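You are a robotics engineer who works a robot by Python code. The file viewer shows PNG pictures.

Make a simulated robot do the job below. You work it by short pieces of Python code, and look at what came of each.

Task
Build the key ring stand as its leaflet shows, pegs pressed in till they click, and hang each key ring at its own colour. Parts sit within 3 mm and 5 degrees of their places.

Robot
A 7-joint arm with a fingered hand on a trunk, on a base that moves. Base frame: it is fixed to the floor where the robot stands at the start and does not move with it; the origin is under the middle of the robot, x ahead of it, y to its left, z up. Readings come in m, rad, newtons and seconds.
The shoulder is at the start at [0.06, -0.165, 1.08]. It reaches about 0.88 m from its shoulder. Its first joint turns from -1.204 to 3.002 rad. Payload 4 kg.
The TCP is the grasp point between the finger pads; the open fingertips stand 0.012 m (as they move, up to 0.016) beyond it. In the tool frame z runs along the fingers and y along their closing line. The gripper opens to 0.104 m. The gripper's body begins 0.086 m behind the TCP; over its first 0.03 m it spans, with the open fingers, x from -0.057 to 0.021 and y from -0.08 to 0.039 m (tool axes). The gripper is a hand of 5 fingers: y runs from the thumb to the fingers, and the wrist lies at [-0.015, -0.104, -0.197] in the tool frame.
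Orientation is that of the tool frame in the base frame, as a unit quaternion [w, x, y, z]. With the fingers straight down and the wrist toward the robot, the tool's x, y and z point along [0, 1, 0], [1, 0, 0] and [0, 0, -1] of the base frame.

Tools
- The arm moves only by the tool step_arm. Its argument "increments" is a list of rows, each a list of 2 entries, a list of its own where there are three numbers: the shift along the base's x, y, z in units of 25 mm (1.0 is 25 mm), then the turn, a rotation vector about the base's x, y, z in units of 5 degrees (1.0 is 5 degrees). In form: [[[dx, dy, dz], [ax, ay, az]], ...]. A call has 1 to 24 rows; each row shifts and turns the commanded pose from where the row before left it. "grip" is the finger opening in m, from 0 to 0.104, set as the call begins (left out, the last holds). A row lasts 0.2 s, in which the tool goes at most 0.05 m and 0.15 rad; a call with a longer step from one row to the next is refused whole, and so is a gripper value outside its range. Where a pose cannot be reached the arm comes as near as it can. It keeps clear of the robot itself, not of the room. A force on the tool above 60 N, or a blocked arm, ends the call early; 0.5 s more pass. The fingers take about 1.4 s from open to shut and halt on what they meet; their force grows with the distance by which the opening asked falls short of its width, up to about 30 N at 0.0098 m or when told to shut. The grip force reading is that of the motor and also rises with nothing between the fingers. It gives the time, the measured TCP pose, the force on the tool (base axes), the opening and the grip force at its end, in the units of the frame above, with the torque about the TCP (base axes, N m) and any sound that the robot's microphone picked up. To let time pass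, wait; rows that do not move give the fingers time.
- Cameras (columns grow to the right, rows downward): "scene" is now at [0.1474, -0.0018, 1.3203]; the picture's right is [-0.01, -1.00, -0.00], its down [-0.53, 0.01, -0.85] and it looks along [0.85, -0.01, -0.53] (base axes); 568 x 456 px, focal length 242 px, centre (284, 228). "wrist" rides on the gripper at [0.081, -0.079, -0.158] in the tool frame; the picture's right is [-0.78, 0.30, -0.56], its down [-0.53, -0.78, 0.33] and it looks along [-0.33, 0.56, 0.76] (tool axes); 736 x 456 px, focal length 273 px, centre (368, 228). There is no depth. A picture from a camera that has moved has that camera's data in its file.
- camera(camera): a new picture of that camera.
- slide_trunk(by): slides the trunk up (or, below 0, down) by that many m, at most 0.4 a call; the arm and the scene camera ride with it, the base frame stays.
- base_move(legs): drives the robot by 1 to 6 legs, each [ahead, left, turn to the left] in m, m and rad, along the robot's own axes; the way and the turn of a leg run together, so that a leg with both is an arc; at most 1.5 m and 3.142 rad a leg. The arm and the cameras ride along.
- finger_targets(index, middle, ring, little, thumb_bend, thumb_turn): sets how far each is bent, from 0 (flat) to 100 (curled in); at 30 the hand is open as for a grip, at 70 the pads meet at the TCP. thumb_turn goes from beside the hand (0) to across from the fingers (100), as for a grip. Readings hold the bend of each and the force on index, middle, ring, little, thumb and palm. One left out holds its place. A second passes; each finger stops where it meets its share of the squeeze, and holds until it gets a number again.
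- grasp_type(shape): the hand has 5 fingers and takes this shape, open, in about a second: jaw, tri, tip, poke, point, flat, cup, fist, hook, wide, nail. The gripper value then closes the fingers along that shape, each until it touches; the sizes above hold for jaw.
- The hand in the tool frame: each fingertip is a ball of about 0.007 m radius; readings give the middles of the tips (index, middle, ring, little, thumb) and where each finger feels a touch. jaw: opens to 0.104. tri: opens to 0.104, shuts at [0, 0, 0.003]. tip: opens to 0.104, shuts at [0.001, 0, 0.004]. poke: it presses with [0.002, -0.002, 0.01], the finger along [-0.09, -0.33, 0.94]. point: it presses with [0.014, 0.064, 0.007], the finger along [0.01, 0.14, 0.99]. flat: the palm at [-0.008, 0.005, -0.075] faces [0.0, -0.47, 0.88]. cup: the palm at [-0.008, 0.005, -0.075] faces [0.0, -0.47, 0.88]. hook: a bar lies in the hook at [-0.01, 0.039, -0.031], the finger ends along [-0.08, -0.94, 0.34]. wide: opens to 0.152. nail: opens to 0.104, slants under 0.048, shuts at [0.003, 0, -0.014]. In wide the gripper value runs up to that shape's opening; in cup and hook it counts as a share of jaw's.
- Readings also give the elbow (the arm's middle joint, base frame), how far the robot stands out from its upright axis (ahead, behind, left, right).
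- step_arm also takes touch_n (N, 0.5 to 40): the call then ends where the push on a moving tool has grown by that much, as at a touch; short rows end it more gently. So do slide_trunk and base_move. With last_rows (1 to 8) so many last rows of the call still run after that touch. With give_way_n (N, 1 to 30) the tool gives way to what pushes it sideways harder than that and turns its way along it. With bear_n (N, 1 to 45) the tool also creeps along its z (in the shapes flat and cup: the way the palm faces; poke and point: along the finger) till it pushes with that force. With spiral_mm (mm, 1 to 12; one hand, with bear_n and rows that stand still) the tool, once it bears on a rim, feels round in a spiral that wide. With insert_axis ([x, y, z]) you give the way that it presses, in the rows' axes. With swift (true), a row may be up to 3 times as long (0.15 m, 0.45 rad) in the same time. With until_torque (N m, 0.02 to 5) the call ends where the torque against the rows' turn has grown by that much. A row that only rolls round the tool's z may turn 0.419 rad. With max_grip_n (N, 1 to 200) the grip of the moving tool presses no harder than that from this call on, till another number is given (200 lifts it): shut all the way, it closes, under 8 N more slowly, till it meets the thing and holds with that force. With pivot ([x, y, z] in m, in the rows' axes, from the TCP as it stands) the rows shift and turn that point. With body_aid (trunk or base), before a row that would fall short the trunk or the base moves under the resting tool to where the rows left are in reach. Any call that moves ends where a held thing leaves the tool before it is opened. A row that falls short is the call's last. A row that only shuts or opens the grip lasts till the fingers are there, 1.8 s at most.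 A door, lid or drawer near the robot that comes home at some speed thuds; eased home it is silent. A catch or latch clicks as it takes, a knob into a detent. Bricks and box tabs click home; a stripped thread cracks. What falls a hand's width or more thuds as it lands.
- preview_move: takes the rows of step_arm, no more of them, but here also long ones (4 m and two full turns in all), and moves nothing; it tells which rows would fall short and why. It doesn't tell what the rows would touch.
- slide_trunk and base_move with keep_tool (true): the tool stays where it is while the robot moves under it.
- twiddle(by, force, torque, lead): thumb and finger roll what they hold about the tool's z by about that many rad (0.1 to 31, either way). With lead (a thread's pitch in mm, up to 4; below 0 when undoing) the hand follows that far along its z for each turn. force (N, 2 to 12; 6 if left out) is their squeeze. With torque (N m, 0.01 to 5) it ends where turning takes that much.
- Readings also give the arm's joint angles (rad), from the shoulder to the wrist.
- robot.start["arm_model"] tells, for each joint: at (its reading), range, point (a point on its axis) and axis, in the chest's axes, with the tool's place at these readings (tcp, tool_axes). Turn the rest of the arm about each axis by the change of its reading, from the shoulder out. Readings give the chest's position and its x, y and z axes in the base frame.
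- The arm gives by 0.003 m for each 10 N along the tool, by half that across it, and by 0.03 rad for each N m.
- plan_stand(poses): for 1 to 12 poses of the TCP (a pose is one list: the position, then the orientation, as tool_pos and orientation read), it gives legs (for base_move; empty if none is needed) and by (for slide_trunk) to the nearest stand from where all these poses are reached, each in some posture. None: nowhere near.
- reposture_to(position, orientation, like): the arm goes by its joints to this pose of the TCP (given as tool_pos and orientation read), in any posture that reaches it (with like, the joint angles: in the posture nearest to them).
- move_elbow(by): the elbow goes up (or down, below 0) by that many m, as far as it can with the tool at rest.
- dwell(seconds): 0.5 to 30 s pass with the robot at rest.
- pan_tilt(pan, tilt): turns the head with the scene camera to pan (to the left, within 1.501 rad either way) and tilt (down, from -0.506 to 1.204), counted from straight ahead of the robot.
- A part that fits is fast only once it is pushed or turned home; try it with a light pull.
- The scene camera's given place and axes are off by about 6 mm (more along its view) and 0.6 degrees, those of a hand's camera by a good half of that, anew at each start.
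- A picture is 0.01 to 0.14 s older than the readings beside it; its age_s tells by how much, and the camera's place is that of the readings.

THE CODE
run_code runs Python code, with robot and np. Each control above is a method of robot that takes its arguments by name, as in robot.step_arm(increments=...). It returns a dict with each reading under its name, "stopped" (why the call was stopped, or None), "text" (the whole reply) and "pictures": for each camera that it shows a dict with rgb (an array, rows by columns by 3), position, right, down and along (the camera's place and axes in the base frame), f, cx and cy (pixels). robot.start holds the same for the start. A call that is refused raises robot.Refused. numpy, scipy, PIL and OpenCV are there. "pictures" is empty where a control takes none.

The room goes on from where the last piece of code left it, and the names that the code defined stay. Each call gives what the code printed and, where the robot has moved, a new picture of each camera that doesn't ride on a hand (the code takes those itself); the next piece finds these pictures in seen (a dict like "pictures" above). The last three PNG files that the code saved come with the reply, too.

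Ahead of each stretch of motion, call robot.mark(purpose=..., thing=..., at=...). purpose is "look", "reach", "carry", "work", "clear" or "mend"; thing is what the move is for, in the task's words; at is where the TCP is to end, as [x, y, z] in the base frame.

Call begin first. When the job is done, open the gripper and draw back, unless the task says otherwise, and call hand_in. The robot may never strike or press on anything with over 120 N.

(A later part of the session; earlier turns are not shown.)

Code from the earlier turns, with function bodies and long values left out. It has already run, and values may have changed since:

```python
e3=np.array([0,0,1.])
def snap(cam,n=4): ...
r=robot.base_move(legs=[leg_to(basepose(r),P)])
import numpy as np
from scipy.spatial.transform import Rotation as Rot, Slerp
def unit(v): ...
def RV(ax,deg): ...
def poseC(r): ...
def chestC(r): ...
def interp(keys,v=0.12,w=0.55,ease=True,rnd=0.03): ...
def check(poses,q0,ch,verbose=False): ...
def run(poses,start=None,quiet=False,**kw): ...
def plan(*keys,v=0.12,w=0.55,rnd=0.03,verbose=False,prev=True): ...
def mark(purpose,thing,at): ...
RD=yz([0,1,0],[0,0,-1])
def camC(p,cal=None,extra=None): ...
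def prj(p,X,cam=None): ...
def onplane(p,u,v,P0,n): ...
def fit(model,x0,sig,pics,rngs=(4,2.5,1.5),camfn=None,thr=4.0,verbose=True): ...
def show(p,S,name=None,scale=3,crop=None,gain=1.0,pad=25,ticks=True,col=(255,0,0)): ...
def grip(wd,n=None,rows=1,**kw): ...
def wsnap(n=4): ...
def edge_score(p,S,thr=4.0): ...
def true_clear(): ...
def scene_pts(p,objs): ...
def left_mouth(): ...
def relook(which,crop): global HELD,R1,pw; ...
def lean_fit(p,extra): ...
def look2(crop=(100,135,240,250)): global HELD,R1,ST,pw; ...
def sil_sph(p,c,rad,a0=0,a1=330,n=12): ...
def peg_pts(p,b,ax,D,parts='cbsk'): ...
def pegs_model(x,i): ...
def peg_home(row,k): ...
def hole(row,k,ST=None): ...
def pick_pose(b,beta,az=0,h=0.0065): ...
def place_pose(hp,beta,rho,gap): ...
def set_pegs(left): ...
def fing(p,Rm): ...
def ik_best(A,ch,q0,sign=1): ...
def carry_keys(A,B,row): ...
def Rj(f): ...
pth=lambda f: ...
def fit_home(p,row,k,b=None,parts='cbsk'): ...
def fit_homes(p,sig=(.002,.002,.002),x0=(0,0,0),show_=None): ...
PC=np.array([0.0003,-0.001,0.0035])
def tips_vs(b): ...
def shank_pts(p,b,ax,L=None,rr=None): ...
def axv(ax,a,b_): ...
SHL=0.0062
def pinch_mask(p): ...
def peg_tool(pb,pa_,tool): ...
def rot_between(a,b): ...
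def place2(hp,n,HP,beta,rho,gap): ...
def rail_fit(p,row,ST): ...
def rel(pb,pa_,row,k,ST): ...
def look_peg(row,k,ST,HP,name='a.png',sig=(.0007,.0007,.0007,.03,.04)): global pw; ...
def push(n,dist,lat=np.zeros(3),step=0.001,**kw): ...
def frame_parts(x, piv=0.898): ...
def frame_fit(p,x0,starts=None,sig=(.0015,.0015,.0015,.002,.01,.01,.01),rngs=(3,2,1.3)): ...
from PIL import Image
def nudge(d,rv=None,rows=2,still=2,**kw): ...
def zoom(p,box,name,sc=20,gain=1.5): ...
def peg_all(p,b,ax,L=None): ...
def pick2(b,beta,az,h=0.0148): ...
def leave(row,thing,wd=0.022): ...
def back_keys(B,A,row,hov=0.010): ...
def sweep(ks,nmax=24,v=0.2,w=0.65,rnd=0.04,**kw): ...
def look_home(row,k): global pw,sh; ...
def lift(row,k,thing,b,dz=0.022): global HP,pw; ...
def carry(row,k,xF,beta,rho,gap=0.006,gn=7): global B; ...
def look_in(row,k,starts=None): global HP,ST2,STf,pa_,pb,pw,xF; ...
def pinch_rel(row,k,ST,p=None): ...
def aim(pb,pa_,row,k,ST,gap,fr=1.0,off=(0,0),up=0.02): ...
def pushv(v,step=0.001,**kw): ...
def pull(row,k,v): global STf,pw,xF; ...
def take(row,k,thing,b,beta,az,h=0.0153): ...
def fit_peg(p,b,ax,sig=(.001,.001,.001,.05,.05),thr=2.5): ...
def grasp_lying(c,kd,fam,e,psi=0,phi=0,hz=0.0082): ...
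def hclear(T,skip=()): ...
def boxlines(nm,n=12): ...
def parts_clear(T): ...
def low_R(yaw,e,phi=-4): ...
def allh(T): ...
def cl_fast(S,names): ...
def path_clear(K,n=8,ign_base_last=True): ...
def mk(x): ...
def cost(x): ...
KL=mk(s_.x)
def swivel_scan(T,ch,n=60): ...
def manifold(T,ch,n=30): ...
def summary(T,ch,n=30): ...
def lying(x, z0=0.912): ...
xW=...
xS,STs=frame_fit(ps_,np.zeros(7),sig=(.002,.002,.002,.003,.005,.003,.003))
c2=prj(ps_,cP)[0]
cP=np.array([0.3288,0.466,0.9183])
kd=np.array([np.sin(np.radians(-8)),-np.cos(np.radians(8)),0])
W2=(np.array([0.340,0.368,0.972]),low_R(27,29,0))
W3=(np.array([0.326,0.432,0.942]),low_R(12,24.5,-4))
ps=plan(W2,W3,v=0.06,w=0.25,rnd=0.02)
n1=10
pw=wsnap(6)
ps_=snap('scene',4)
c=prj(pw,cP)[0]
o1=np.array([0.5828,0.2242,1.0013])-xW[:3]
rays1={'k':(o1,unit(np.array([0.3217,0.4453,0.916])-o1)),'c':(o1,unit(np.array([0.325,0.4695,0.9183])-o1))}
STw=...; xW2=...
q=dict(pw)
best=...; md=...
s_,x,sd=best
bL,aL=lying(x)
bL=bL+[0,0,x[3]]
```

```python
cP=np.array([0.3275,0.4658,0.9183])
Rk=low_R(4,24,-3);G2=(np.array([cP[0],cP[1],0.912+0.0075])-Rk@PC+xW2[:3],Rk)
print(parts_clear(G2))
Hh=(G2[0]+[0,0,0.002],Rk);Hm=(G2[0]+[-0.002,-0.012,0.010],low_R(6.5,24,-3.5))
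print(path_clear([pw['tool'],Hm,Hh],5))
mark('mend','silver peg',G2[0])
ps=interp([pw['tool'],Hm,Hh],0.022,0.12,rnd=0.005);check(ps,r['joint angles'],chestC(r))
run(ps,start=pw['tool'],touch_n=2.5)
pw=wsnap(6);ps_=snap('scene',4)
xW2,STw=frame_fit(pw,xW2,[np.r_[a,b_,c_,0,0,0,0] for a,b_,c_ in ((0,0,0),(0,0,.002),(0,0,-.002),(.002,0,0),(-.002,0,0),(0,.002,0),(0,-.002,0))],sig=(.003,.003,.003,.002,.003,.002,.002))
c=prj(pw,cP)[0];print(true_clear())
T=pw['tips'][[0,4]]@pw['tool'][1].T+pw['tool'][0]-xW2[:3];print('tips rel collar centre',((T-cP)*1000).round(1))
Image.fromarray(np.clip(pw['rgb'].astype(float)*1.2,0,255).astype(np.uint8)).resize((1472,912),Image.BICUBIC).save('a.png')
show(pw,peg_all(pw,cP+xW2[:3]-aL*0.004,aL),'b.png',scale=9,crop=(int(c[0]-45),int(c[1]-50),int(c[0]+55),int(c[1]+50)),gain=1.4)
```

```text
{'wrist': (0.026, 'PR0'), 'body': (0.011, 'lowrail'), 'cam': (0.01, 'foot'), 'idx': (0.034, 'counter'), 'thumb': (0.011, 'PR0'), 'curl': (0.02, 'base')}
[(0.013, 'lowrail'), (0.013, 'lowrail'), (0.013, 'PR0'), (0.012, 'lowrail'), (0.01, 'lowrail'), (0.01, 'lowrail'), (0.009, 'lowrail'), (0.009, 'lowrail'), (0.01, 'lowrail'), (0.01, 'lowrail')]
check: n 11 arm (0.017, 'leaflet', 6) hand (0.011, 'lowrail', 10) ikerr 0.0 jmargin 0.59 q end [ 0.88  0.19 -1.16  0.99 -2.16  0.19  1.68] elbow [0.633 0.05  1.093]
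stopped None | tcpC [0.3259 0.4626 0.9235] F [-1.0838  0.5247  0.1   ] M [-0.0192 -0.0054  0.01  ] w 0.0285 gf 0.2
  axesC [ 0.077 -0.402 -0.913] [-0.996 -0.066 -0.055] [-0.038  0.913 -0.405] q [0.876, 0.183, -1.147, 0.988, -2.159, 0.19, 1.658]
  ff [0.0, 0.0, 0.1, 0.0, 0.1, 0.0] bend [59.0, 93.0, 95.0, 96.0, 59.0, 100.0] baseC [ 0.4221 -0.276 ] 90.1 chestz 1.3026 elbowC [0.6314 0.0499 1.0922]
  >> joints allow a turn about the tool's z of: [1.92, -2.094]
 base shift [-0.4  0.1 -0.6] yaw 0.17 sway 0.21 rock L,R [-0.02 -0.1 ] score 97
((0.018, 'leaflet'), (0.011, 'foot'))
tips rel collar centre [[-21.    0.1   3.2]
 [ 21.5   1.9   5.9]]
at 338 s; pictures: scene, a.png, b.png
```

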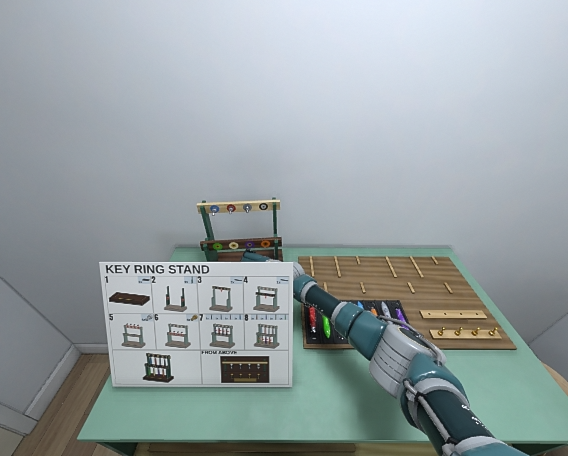

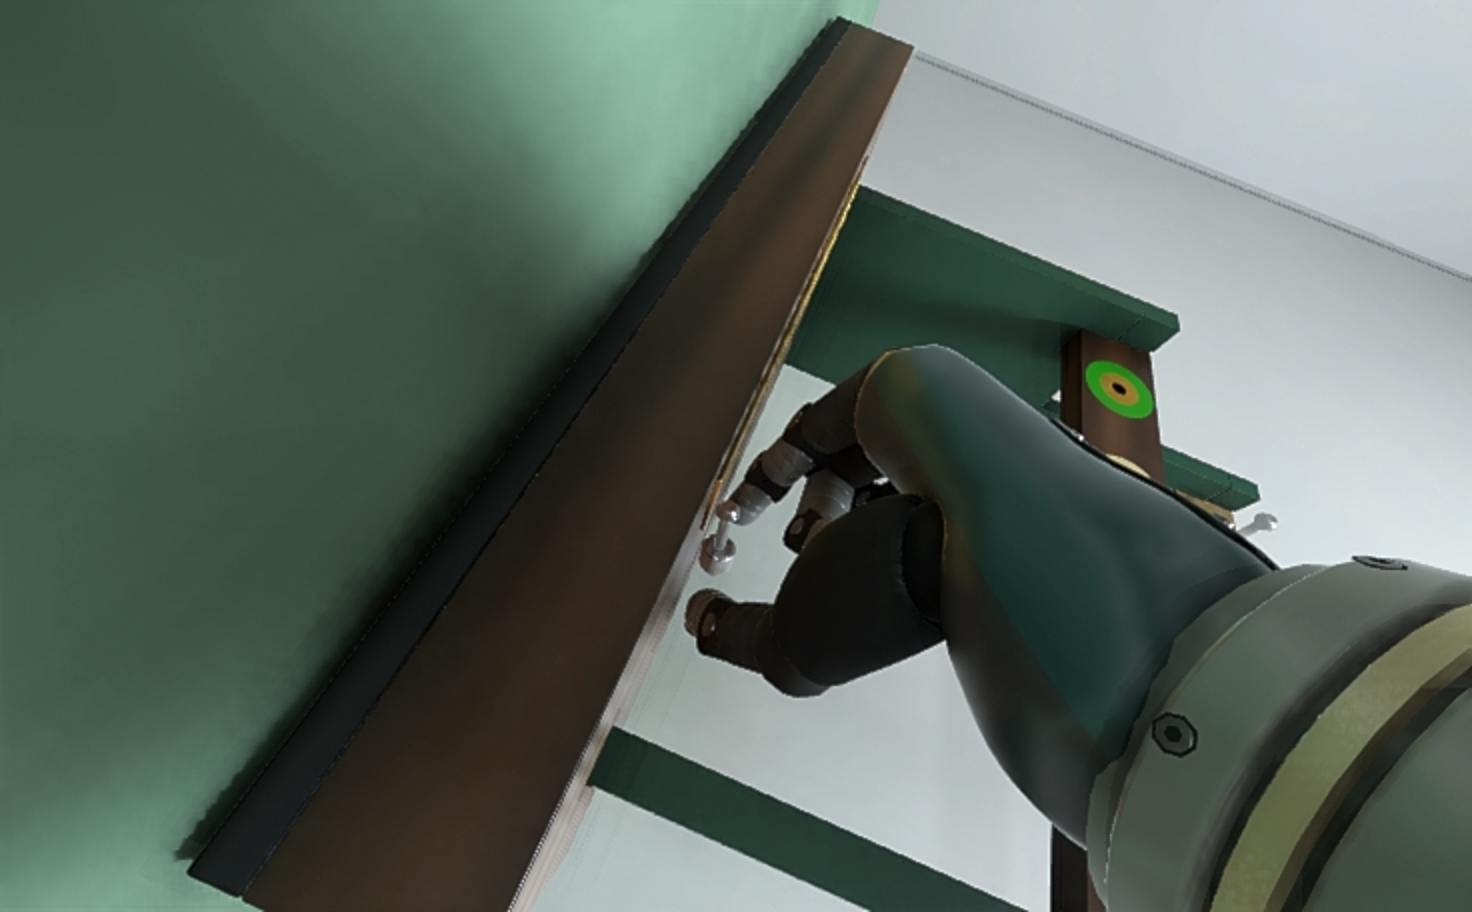

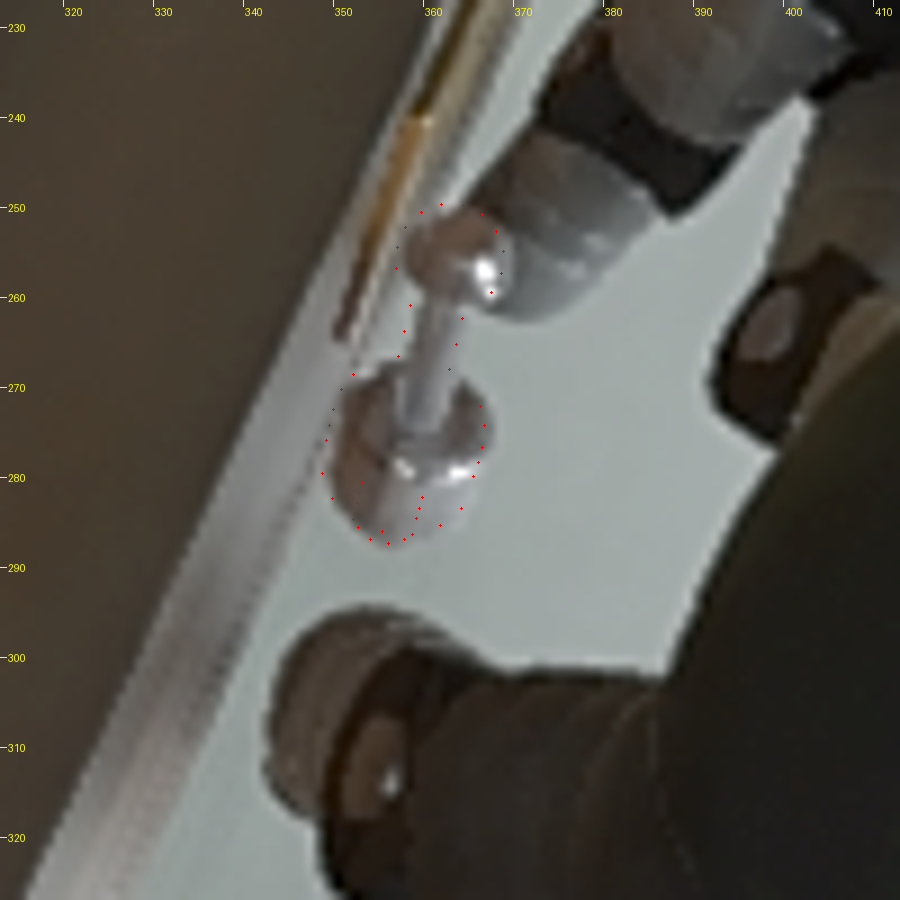

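```python
pushv(np.array([0,-0.0008,-0.0045]),step=0.0009,touch_n=1.8)
pw=wsnap(6)
xW2,STw=frame_fit(pw,xW2,[np.r_[a,b_,c_,0,0,0,0] for a,b_,c_ in ((0,0,0),(0,0,.002),(0,0,-.002),(.002,0,0),(-.002,0,0),(0,.002,0),(0,-.002,0))],sig=(.003,.003,.003,.002,.003,.002,.002))
T=pw['tips'][[0,4]]@pw['tool'][1].T+pw['tool'][0]-xW2[:3];print('tips rel collar centre',((T-cP)*1000).round(1))
show(pw,peg_all(pw,cP+xW2[:3]-aL*0.004,aL),'b.png',scale=9,crop=(320,228,415,325),gain=1.4)
```

```text
stopped stopped in row 5: the force on the tool changed by as much as was asked; the commanded pose now lies on the row's line, as far along as the tool got | tcpC [0.3274 0.4613 0.9207] F [ 0.8914 -0.5792  0.9   ] M [-0.0109  0.0385  0.02  ] w 0.0268 gf 0.0
  axesC [ 0.075 -0.402 -0.913] [-0.996 -0.067 -0.053] [-0.04   0.913 -0.405] q [0.878, 0.183, -1.157, 0.979, -2.14, 0.18, 1.648]
  ff [1.8, 0.0, 0.0, 0.0, 0.0, 0.1] bend [58.0, 93.0, 95.0, 96.0, 59.0, 100.0] baseC [ 0.4221 -0.276 ] 90.0 chestz 1.3026 elbowC [0.6314 0.0499 1.0922]
  >> touch: [[0.0035, 0.022, 0.0093], -, -, -, -] | joints allow a turn about the tool's z of: [1.92, -2.094] | stopped in row 5: the force on the tool changed by as much as was asked; the commanded pose now lies on the row's line, as far along as the tool got
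 base shift [-1.5 -0.7  0.4] yaw 0.1 sway 0.25 rock L,R [-0.06 -0.14] score 81
tips rel collar centre [[-22.    0.7   1. ]
 [ 21.9   1.7   3.4]]
at 339 s; pictures: scene, b.png
```

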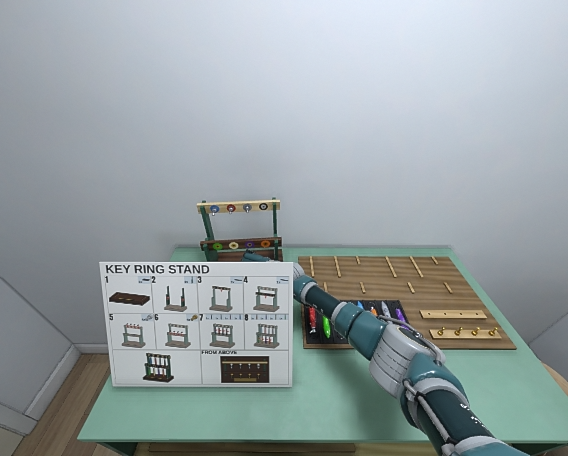

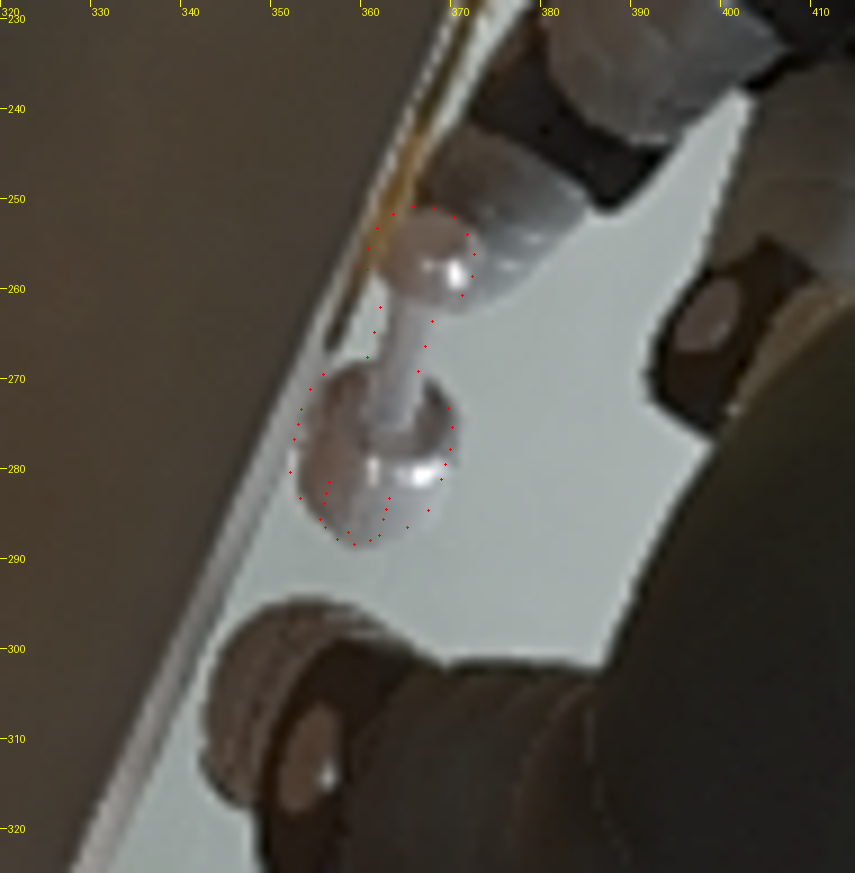

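```python
f_=RV([0,0,1],4)@np.array([0,1.,0])
nudge(np.array([0,-0.0005,0.0]),f_*np.radians(2),rows=2,still=0)
grip(0,6,rows=5)
pw=wsnap(6);print(pw['tips'][[0,4]],np.linalg.norm(pw['tips'][0]-pw['tips'][4]))
show(pw,peg_all(pw,cP+xW2[:3]-aL*0.004,aL),'b.png',scale=9,crop=(320,228,415,325),gain=1.5)
```

```text
stopped None | tcpC [0.328  0.461  0.9201] F [-0.0127  0.4121  1.5   ] M [0.0138 0.0247 0.02  ] w 0.0274 gf 0.1
  axesC [ 0.041 -0.404 -0.914] [-0.998 -0.066 -0.016] [-0.054  0.912 -0.405] q [0.89, 0.195, -1.201, 0.977, -2.056, 0.133, 1.628]
  ff [1.3, 0.1, 0.0, 0.0, 0.4, 0.0] bend [58.0, 93.0, 95.0, 96.0, 59.0, 100.0] baseC [ 0.4221 -0.276 ] 90.1 chestz 1.3026 elbowC [0.6357 0.0489 1.0943]
  >> touch: [[0.004, 0.0217, 0.0083], -, -, -, [0.0067, -0.0219, 0.0056]] | joints allow a turn about the tool's z of: [1.92, -2.094]
stopped None | tcpC [0.3284 0.4613 0.9206] F [-0.0563 -0.5356  3.2   ] M [-0.0082  0.0289  0.03  ] w 0.0068 gf 5.7
  axesC [ 0.042 -0.403 -0.914] [-0.998 -0.067 -0.016] [-0.055  0.913 -0.405] q [0.892, 0.197, -1.201, 0.979, -2.056, 0.133, 1.628]
  ff [7.6, 0.0, 0.1, 0.1, 4.8, 0.0] bend [66.0, 95.0, 97.0, 98.0, 66.0, 100.0] baseC [ 0.4221 -0.276 ] 90.1 chestz 1.3034 elbowC [0.6353 0.0491 1.0976]
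  >> mean force: [-0.57, 0.09, 1.77] | touch: [[0.0023, 0.0063, 0.006], -, -, -, [0.0008, -0.0076, 0.0038]] | joints allow a turn about the tool's z of: [1.92, -2.094]
[[ 0.0006  0.0098  0.0054]
 [-0.0002 -0.0136  0.0036]] 0.023482759633399134
at 342 s; pictures: scene, b.png
```

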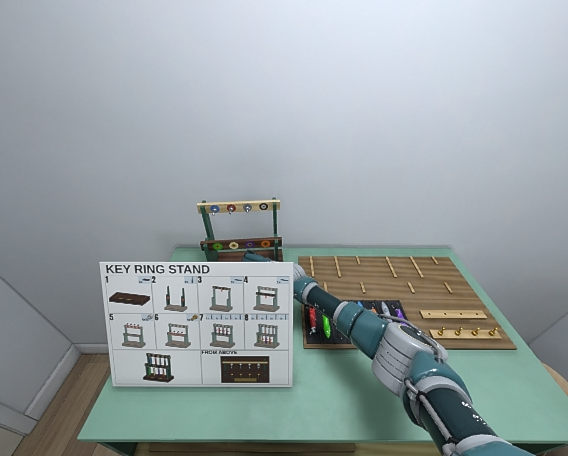

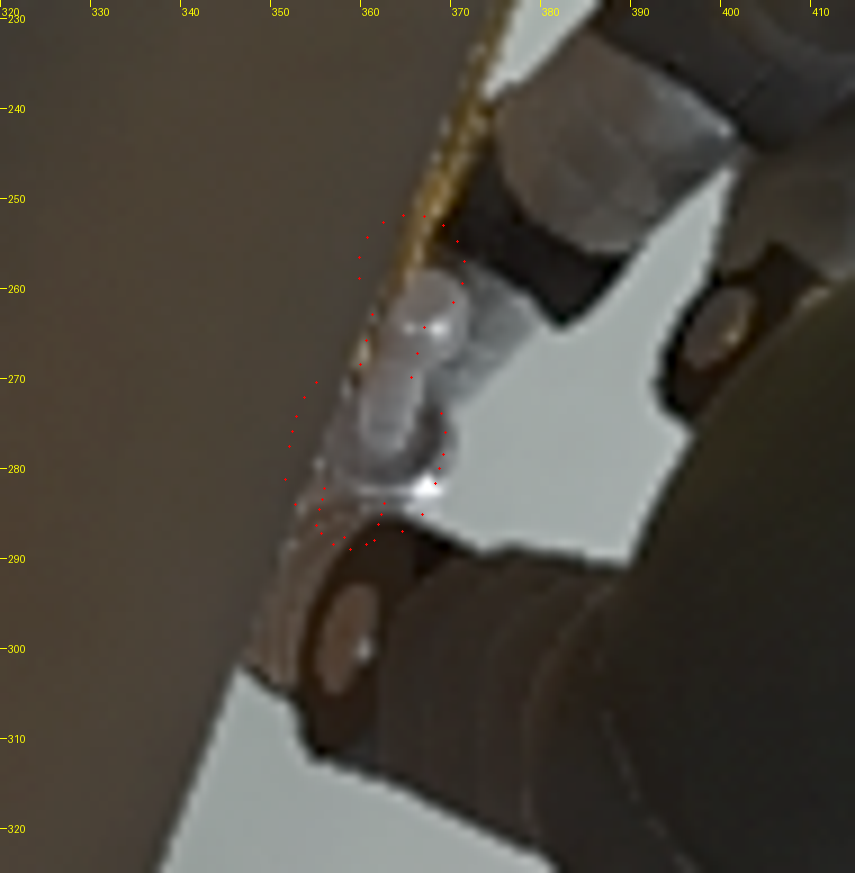

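```python
P0,R0=poseC(r)
mark('mend','silver peg',Hm[0])
ps=interp([(P0,R0),(P0+[0,-0.003,0.005],R0),(P0+[-0.002,-0.016,0.012],low_R(6.5,24,-3))],0.02,0.12,rnd=0.003)
print(path_clear([(P0,R0)]+ps[::2],1))
run(ps,start=(P0,R0))
pw=wsnap(6);print(pw['tips'][[0,4]],np.linalg.norm(pw['tips'][0]-pw['tips'][4]))
zoom(pw,(330,240,400,315),'b.png',12,1.6)
```

```text
[(0.005, 'foot'), (0.009, 'PR0'), (0.011, 'PR0'), (0.012, 'PR0')]
stopped None | tcpC [0.3257 0.4454 0.9323] F [-0.207  -0.3703  0.1   ] M [0.0358 0.0205 0.02  ] w 0.0063 gf 3.4
  axesC [ 0.09  -0.399 -0.913] [-0.993 -0.11  -0.05 ] [-0.08   0.91  -0.406] q [0.85, 0.232, -1.126, 1.1, -2.166, 0.236, 1.649]
  ff [3.0, 0.0, 0.0, 0.1, 3.1, 0.0] bend [66.0, 98.0, 99.0, 100.0, 66.0, 100.0] baseC [ 0.4221 -0.276 ] 90.1 chestz 1.3034 elbowC [0.6452 0.04   1.0872]
  >> touch: [[0.001, 0.0042, 0.0041], -, -, -, [0.0003, -0.0074, 0.0038]] | joints allow a turn about the tool's z of: [2.269, -3.84]
[[ 0.0006  0.0094  0.0052]
 [-0.0003 -0.0142  0.0031]] 0.023710335299189682
at 344 s; pictures: scene, b.png
```

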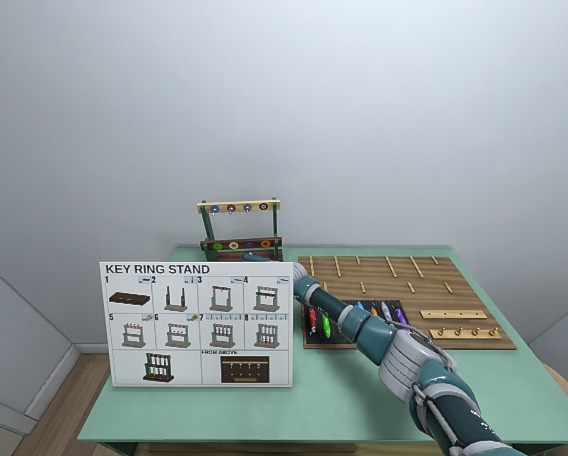

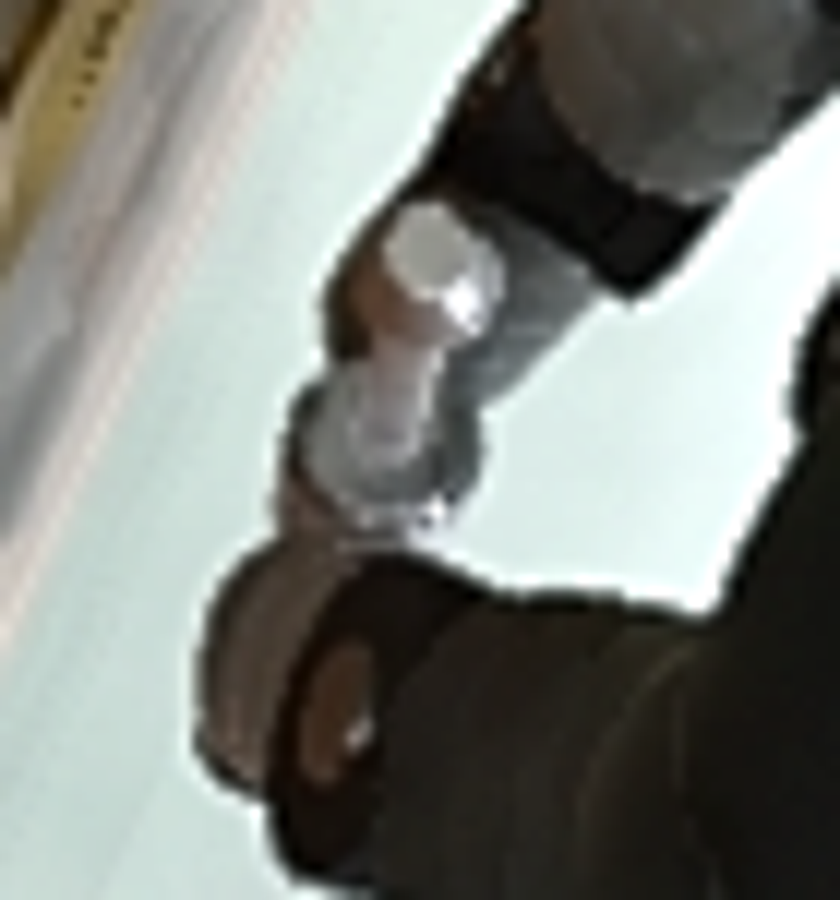

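```python
def ray_tool(p,uv):
    o,M=camC(p);pt,Rt=p['tool'];d=M@np.array([(uv[0]-p['cx'])/p['f'],(uv[1]-p['cy'])/p['f'],1]);return Rt.T@(o-pt),unit(Rt.T@d)
def peg_from_uv(p,uv_top,uv_knob,cc):
    o,u=ray_tool(p,uv_top);o,v=ray_tool(p,uv_knob);a=np.array([0.5,0,-0.866])
    for i in range(5):
        t=(cc+a*0.004-o)@u;top_=o+u*t;w=o-top_;B_=w@v;C_=w@w-0.0187**2;k=o+v*(-B_-np.sqrt(max(B_*B_-C_,0)));a=unit(k-top_)
    return top_-a*0.008,a
print(prj(pw,pw['tool'][0]+pw['tool'][1]@(lambda o,u:o+u*0.2)(*ray_tool(pw,(362.2,277.0)))))
HPc=peg_from_uv(pw,(362.2,277.0),(365.3,262.8),np.array([0.0006,-0.0018,0.004]));print(HPc,'collar centre',HPc[0]+HPc[1]*0.004)
def ring_pts(c,ax,rr,n=16):
    u=unit(np.cross(ax,[0.3,0.5,0.8]));v=np.cross(ax,u);t=np.linspace(0,2*np.pi,n,endpoint=False)[:,None]
    return np.c_[c+rr*(np.cos(t)*u+np.sin(t)*v),-np.sin(t)*u+np.cos(t)*v]
def show_c(p,H,name='b.png',extra=None,crop=(330,240,400,315)):
    b_=p['tool'][0]+p['tool'][1]@H[0];a=p['tool'][1]@H[1]
    S=[ring_pts(b_+a*0.0075,a,0.006),ring_pts(b_+a*0.0005,a,0.006),sil_sph(p,b_+a*0.0267,0.0039,0,337.5,16),ring_pts(b_+a*0.0305,a,0.0024,8)]
    if extra is not None: S.append(extra)
    show(p,np.concatenate(S),name,scale=12,crop=crop,gain=1.5)
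show_c(pw,HPc)
def holder_pose(b,az,H,gap):
    Rk=RV([0,0,1],az)@RV([0,1,0],30)@RD;Rk=rot_between(Rk@H[1],e3)@Rk;return b+e3*(gap+SHL)-Rk@H[0],Rk
for k_ in (0,1):
  for az in (0,12,24):
    Th=holder_pose(peg_home(0,k_),az,HPc,0.008)
    Ks=[W3,W2,KL[1],(np.array([0.60,0.32,1.02]),Slerp([0,1],Rot.from_matrix([KL[1][1],Th[1]]))(0.35).as_matrix()),(Th[0]+[-0.03,0,0.04],Th[1]),Th]
    print(k_,az,end=' ');ps=plan(*Ks,v=0.15,w=0.6,prev=False)
```

```text
[[362.2 277. ]]
(array([-0.001 , -0.0022,  0.0077]), array([ 0.5033,  0.0893, -0.8595])) collar centre [ 0.001  -0.0019  0.0042]
0 0 check: n 30 arm (0.019, 'leaflet', 0) hand (0.023, 'foot', 0) ikerr 0.0001 jmargin 0.48 q end [ 0.86  1.29 -1.37  1.18 -0.47  0.57  2.36] elbow [ 0.91  -0.126  1.232]
0 12 check: n 29 arm (0.019, 'leaflet', 0) hand (0.023, 'foot', 0) ikerr 0.0001 jmargin 0.66 q end [ 0.87  1.18 -1.3   0.97 -0.52  0.86  2.23] elbow [ 0.897 -0.1    1.213]
0 24 check: n 28 arm (0.019, 'leaflet', 0) hand (0.023, 'foot', 0) ikerr 0.0001 jmargin 0.66 q end [ 0.95  1.05 -1.3   0.71 -0.58  1.15  2.08] elbow [ 0.874 -0.062  1.199]
1 0 check: n 30 arm (0.019, 'leaflet', 0) hand (0.023, 'foot', 0) ikerr 0.0001 jmargin 0.59 q end [ 0.82  1.24 -1.27  0.98 -0.46  0.74  2.29] elbow [ 0.905 -0.118  1.219]
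1 12 check: n 29 arm (0.019, 'leaflet', 0) hand (0.023, 'foot', 0) ikerr 0.0001 jmargin 0.66 q end [ 0.89  1.11 -1.27  0.7  -0.52  1.04  2.14] elbow [ 0.885 -0.08   1.202]
1 24 check: n 28 arm (0.019, 'leaflet', 0) hand (0.023, 'foot', 0) ikerr 0.0015 jmargin 0.14 q end [ 1.04  0.85 -1.29  0.17 -0.61  1.43  1.91] elbow [ 0.831 -0.007  1.186]
at 344 s; pictures: b.png
```

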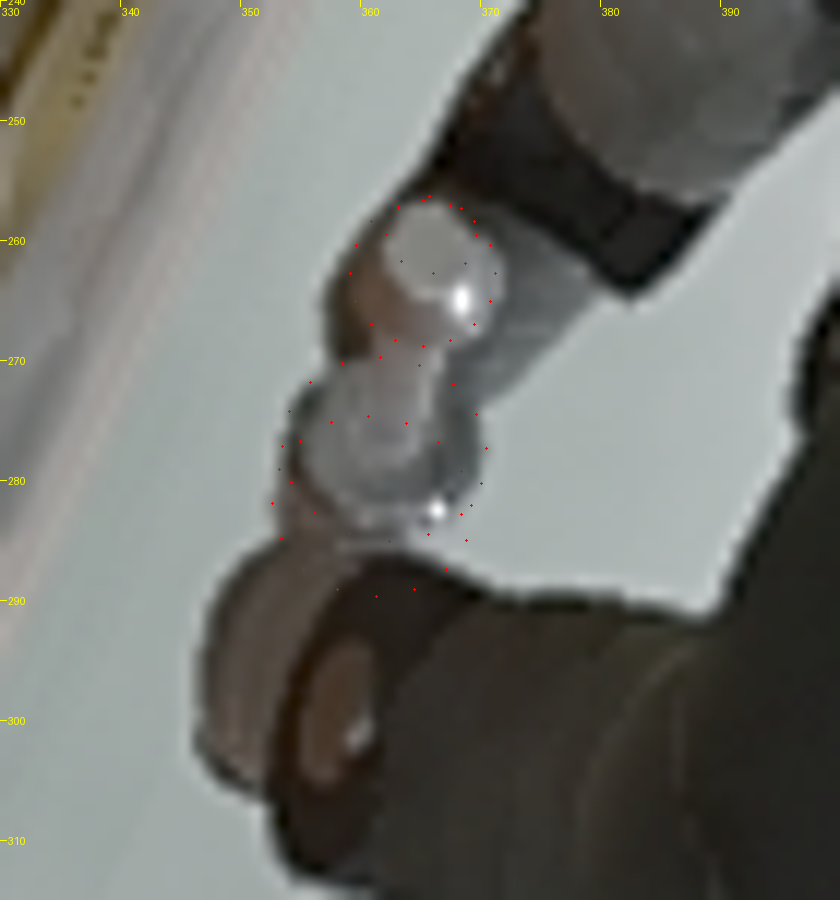

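```python
Th=holder_pose(peg_home(0,0)+[-0.0015,0.0006,0.001],8,HPc,0.010)
mark('mend','silver peg',Th[0])
ps=plan(W3,W2,KL[1],v=0.075,w=0.3,rnd=0.015,prev=False);run(ps)
ff=r['finger forces'];print(r['fingertips'][0],r['fingertips'][4])
if min(ff[0],ff[4])>1.5:
    ps=sweep([(np.array([0.60,0.32,1.02]),Slerp([0,1],Rot.from_matrix([KL[1][1],Th[1]]))(0.35).as_matrix()),(Th[0]+[-0.03,0,0.04],Th[1]),Th],v=0.15,w=0.6);run(ps)
    pw=wsnap(6);print(pw['tips'][[0,4]],np.linalg.norm(pw['tips'][0]-pw['tips'][4]))
    sh,S=fit_homes(pw,x0=[-0.0015,0.0006,0.001])
    S=np.concatenate([S]+[ring_pts(peg_home(0,k_)+sh,e3,0.003,10) for k_ in range(4)])
    show(pw,S,'a.png',scale=3,crop=(200,100,520,456),gain=1.3);show_c(pw,HPc,extra=S)
```

```text
check: n 15 arm (0.017, 'leaflet', 0) hand (0.021, 'foot', 0) ikerr 0.0 jmargin 0.64 q end [ 0.93  0.71 -1.21  1.54 -1.28  0.54  0.98] elbow [0.797 0.004 1.147]
stopped None | tcpC [0.4296 0.346  0.9848] F [ 0.2051 -0.3577  0.    ] M [ 0.0054 -0.0192 -0.03  ] w 0.0062 gf 3.3
  axesC [ 0.292 -0.43  -0.854] [-0.885 -0.461 -0.07 ] [-0.364  0.776 -0.515] q [0.932, 0.71, -1.208, 1.543, -1.288, 0.543, 0.988]
  ff [3.0, 0.1, 0.0, 0.0, 2.9, 0.1] bend [66.0, 98.0, 99.0, 100.0, 66.0, 100.0] baseC [ 0.4221 -0.276 ] 90.1 chestz 1.3026 elbowC [0.7938 0.0014 1.1471]
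  >> touch: [[0.0014, 0.0029, 0.0046], -, -, -, [0.001, -0.008, 0.0038]] | joints allow a turn about the tool's z of: [2.269, -3.316]
[0.0006, 0.0094, 0.0052] [-0.0003, -0.0142, 0.0031]
check: n 24 arm (0.103, 'leaflet', 0) hand (0.049, 'peg12', 23) ikerr 0.0 jmargin 0.58 q end [ 0.82  1.22 -1.24  1.06 -0.56  0.77  2.31] elbow [ 0.903 -0.114  1.216]
stopped None | tcpC [0.852  0.2666 0.9241] F [ 0.0127 -0.4121 -0.3   ] M [-0.0123  0.0069 -0.04  ] w 0.0062 gf 2.7
  axesC [-0.846 -0.172  0.505] [-0.146  0.985  0.092] [-0.513  0.004 -0.858] q [0.813, 1.23, -1.227, 1.072, -0.571, 0.773, 2.313]
  ff [3.0, 0.1, 0.0, 0.0, 2.8, 0.1] bend [66.0, 98.0, 99.0, 100.0, 66.0, 100.0] baseC [ 0.4221 -0.276 ] 90.1 chestz 1.3019 elbowC [ 0.9006 -0.1182  1.2166]
  >> touch: [[0.0011, 0.0042, 0.0038], -, -, -, [0.0009, -0.009, 0.0032]] | joints allow a turn about the tool's z of: [0.349, -0.524]
[[ 0.0006  0.0094  0.0052]
 [-0.0003 -0.0142  0.0031]] 0.023710335299189682
 pegs shift [ 0.   0.5 -0.2] sd [0.1 0.1 0.5] score 51 of 68
at 353 s; pictures: scene, a.png, b.png
```

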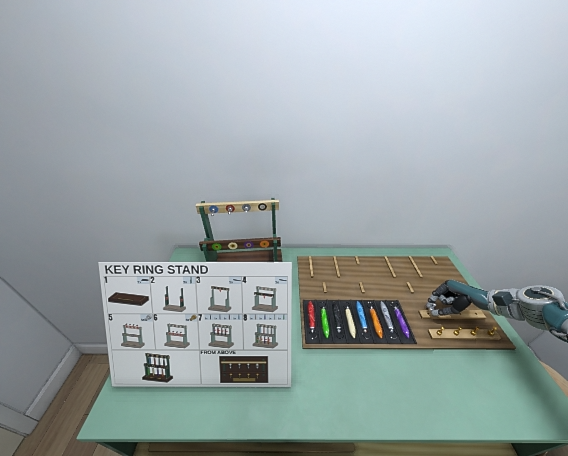

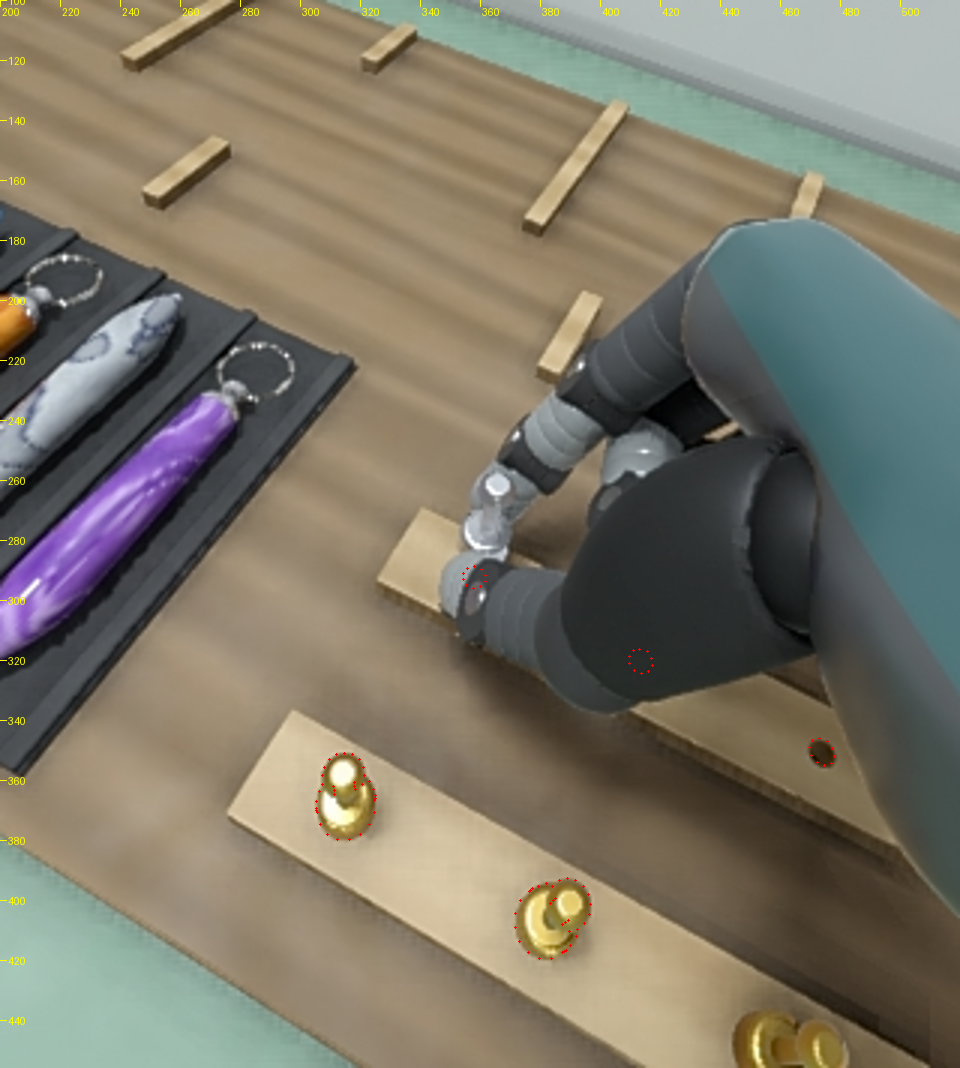

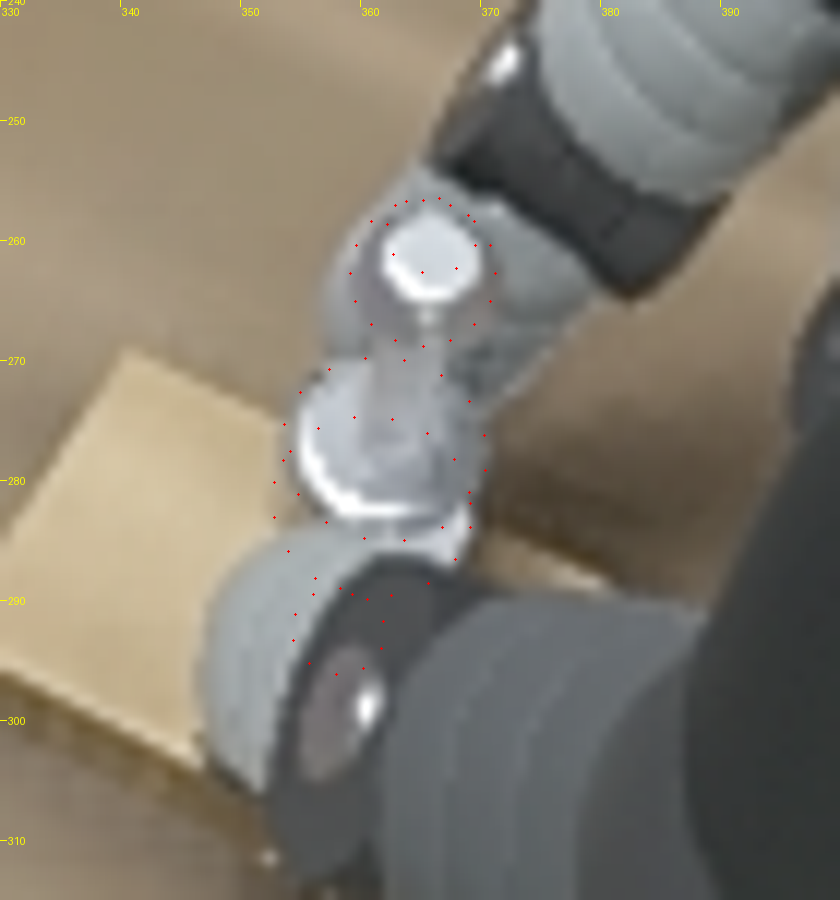

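```python
h0=peg_home(0,0)+sh;pl=lambda uv:onplane(pw,*uv,h0,e3)
g=pw['rgb'].astype(float).sum(2);uv2=prj(pw,peg_home(0,2)+sh)[0];u0,v0=int(uv2[0]),int(uv2[1]);sub=g[v0-8:v0+9,u0-8:u0+9];w_=np.clip(np.median(sub)-40-sub,0,120);vv,uu=np.mgrid[v0-8:v0+9,u0-8:u0+9]
cen=((uu*w_).sum()/w_.sum(),(vv*w_).sum()/w_.sum());print(cen,uv2,(pl(cen)-peg_home(0,2)-sh)*1000)
for uv in ((340.7,269),(325.3,293),(347,303.5)): print(((pl(uv)-h0)*1000).round(1))
HPc=peg_from_uv(pw,(362.2,277.0),(365.5,263.0),np.array([0.0008,-0.002,0.0038]))
tip=pw['tool'][0]+pw['tool'][1]@(HPc[0]-HPc[1]*SHL);print('tip vs hole',((tip-h0)*1000).round(1),pw['tool'][1]@HPc[1])
```

```text
(np.float64(473.68344577062794), np.float64(350.85486939975783)) [474.2307 350.8229] [-0.363  -0.2063  0.    ]
[-21.8  11.9   0. ]
[-22.1 -12.2   0. ]
[ -3.6 -11.9   0. ]
tip vs hole [ 0.5 -0.7 12.3] [ 0.0099 -0.0058  0.9999]
at 353 s; pictures: none, as the robot has not moved
```

```python
def look_c():
    global pw,sh
    pw=wsnap(6);sh,S=fit_homes(pw,x0=sh);h0=peg_home(0,0)+sh
    tip=pw['tool'][0]+pw['tool'][1]@(HPc[0]-HPc[1]*SHL);print('tip vs hole',((tip-h0)*1000).round(1))
    show_c(pw,HPc,extra=ring_pts(h0,e3,0.003,10));return tip-h0
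pushv(np.array([-0.0007,0.0005,-0.0095]),step=0.0024)
e_=look_c()
```

```text
stopped None | tcpC [0.8516 0.2657 0.912 ] F [-0.0817  0.2887 -0.1   ] M [-0.0138 -0.0247 -0.02  ] w 0.0062 gf 2.6
  axesC [-0.847 -0.172  0.503] [-0.146  0.985  0.092] [-0.511  0.004 -0.859] q [0.799, 1.21, -1.223, 1.047, -0.559, 0.771, 2.29]
  ff [3.0, 0.0, 0.0, 0.0, 2.9, 0.0] bend [66.0, 98.0, 99.0, 100.0, 66.0, 100.0] baseC [ 0.4221 -0.276 ] 90.1 chestz 1.3019 elbowC [ 0.8978 -0.1137  1.2127]
  >> touch: [[0.0006, 0.0039, 0.0041], -, -, -, [0.0013, -0.0079, 0.0041]] | joints allow a turn about the tool's z of: [0.349, -0.524]
 pegs shift [-0.8  0.2 -0.8] sd [0.1 0.1 0.4] score 51 of 68
tip vs hole [-0.2 -0.5  1.6]
at 354 s; pictures: scene, b.png
```

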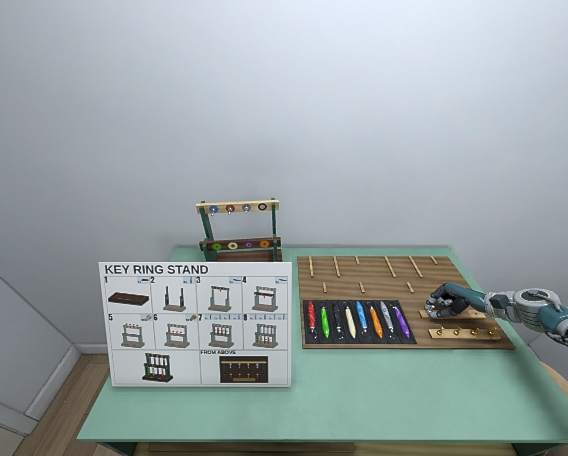

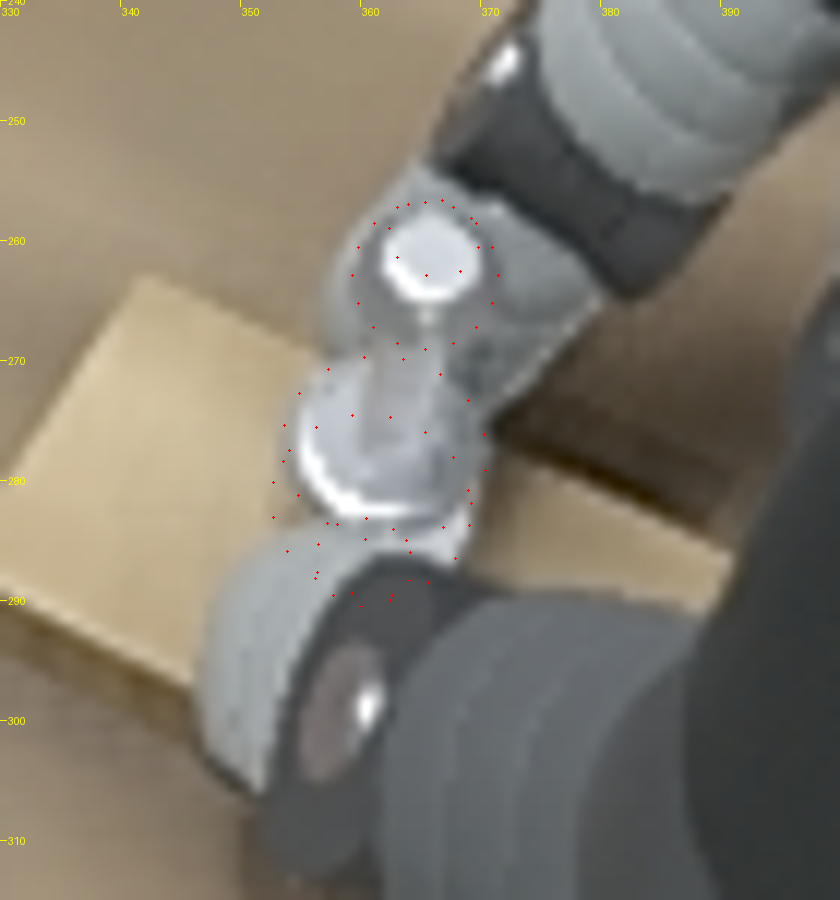

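```python
pushv(np.array([0.0,0.0003,-0.006]),step=0.0008,touch_n=2.0)
e_=look_c()
```

```text
stopped stopped in row 8: the force on the tool changed by as much as was asked; the commanded pose now lies on the row's line, as far along as the tool got | tcpC [0.8518 0.2654 0.9091] F [-0.6228 -1.8391  0.7   ] M [-0.0192 -0.0054  0.    ] w 0.0067 gf 3.2
  axesC [-0.847 -0.17   0.503] [-0.145  0.985  0.089] [-0.511  0.003 -0.86 ] q [0.796, 1.201, -1.223, 1.037, -0.559, 0.771, 2.285]
  ff [2.6, 0.0, 0.1, 0.0, 4.9, 0.1] bend [66.0, 97.0, 99.0, 100.0, 65.0, 100.0] baseC [ 0.4221 -0.276 ] 90.0 chestz 1.3019 elbowC [ 0.8974 -0.1125  1.2093]
  >> touch: [[0.0009, 0.0051, 0.0038], -, -, -, [-0.0015, -0.0115, 0.007]] | joints allow a turn about the tool's z of: [0.349, -0.524] | stopped in row 8: the force on the tool changed by as much as was asked; the commanded pose now lies on the row's line, as far along as the tool got
 pegs shift [-0.5  0.1 -0.1] sd [0.1 0.1 0.4] score 49 of 68
tip vs hole [-0.4 -0.3 -2. ]
at 356 s; pictures: scene, b.png
```

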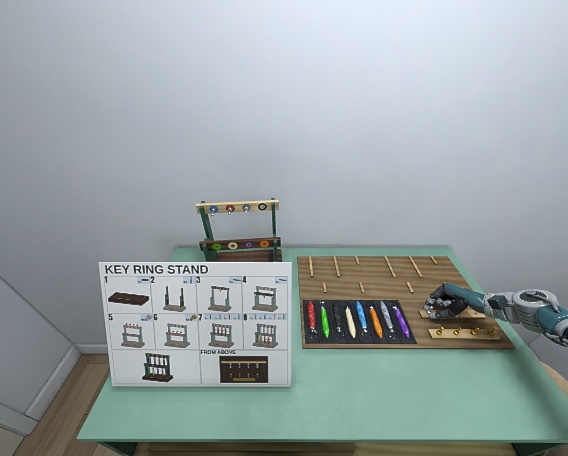

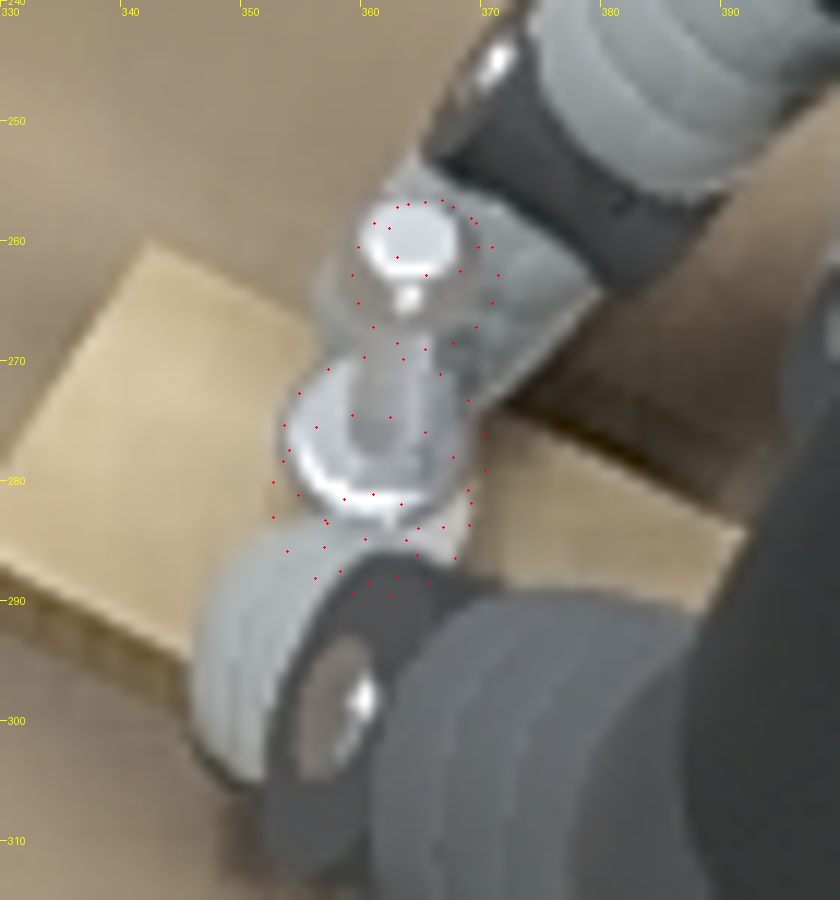

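```python
grip(0.0145,rows=3)
e_=look_c()
h0=peg_home(0,0)+sh
show(pw,np.concatenate([ring_pts(h0+e3*0.0075,e3,0.006),sil_sph(pw,h0+e3*0.0267,0.0039,0,337.5,16)]),'b.png',scale=12,crop=(330,240,400,315),gain=1.4)
```

```text
stopped None | tcpC [0.8497 0.2659 0.9084] F [ 0.6064  0.7952 -0.1   ] M [0.0015 0.0316 0.    ] w 0.0139 gf 0.1
  axesC [-0.848 -0.171  0.501] [-0.144  0.985  0.091] [-0.51   0.005 -0.86 ] q [0.794, 1.201, -1.223, 1.038, -0.557, 0.77, 2.283]
  ff [0.1, 0.1, 0.1, 0.0, 0.1, 0.2] bend [63.0, 97.0, 99.0, 100.0, 62.0, 100.0] baseC [ 0.4221 -0.276 ] 90.1 chestz 1.3019 elbowC [ 0.8974 -0.1125  1.2093]
  >> mean force: [0.17, -0.43, 0.42] | joints allow a turn about the tool's z of: [0.349, -0.524]
 pegs shift [-0.4  0.2  0.3] sd [0.1 0.1 0.4] score 53 of 68
tip vs hole [-1.1  0.1 -2.5]
at 357 s; pictures: scene, b.png
```

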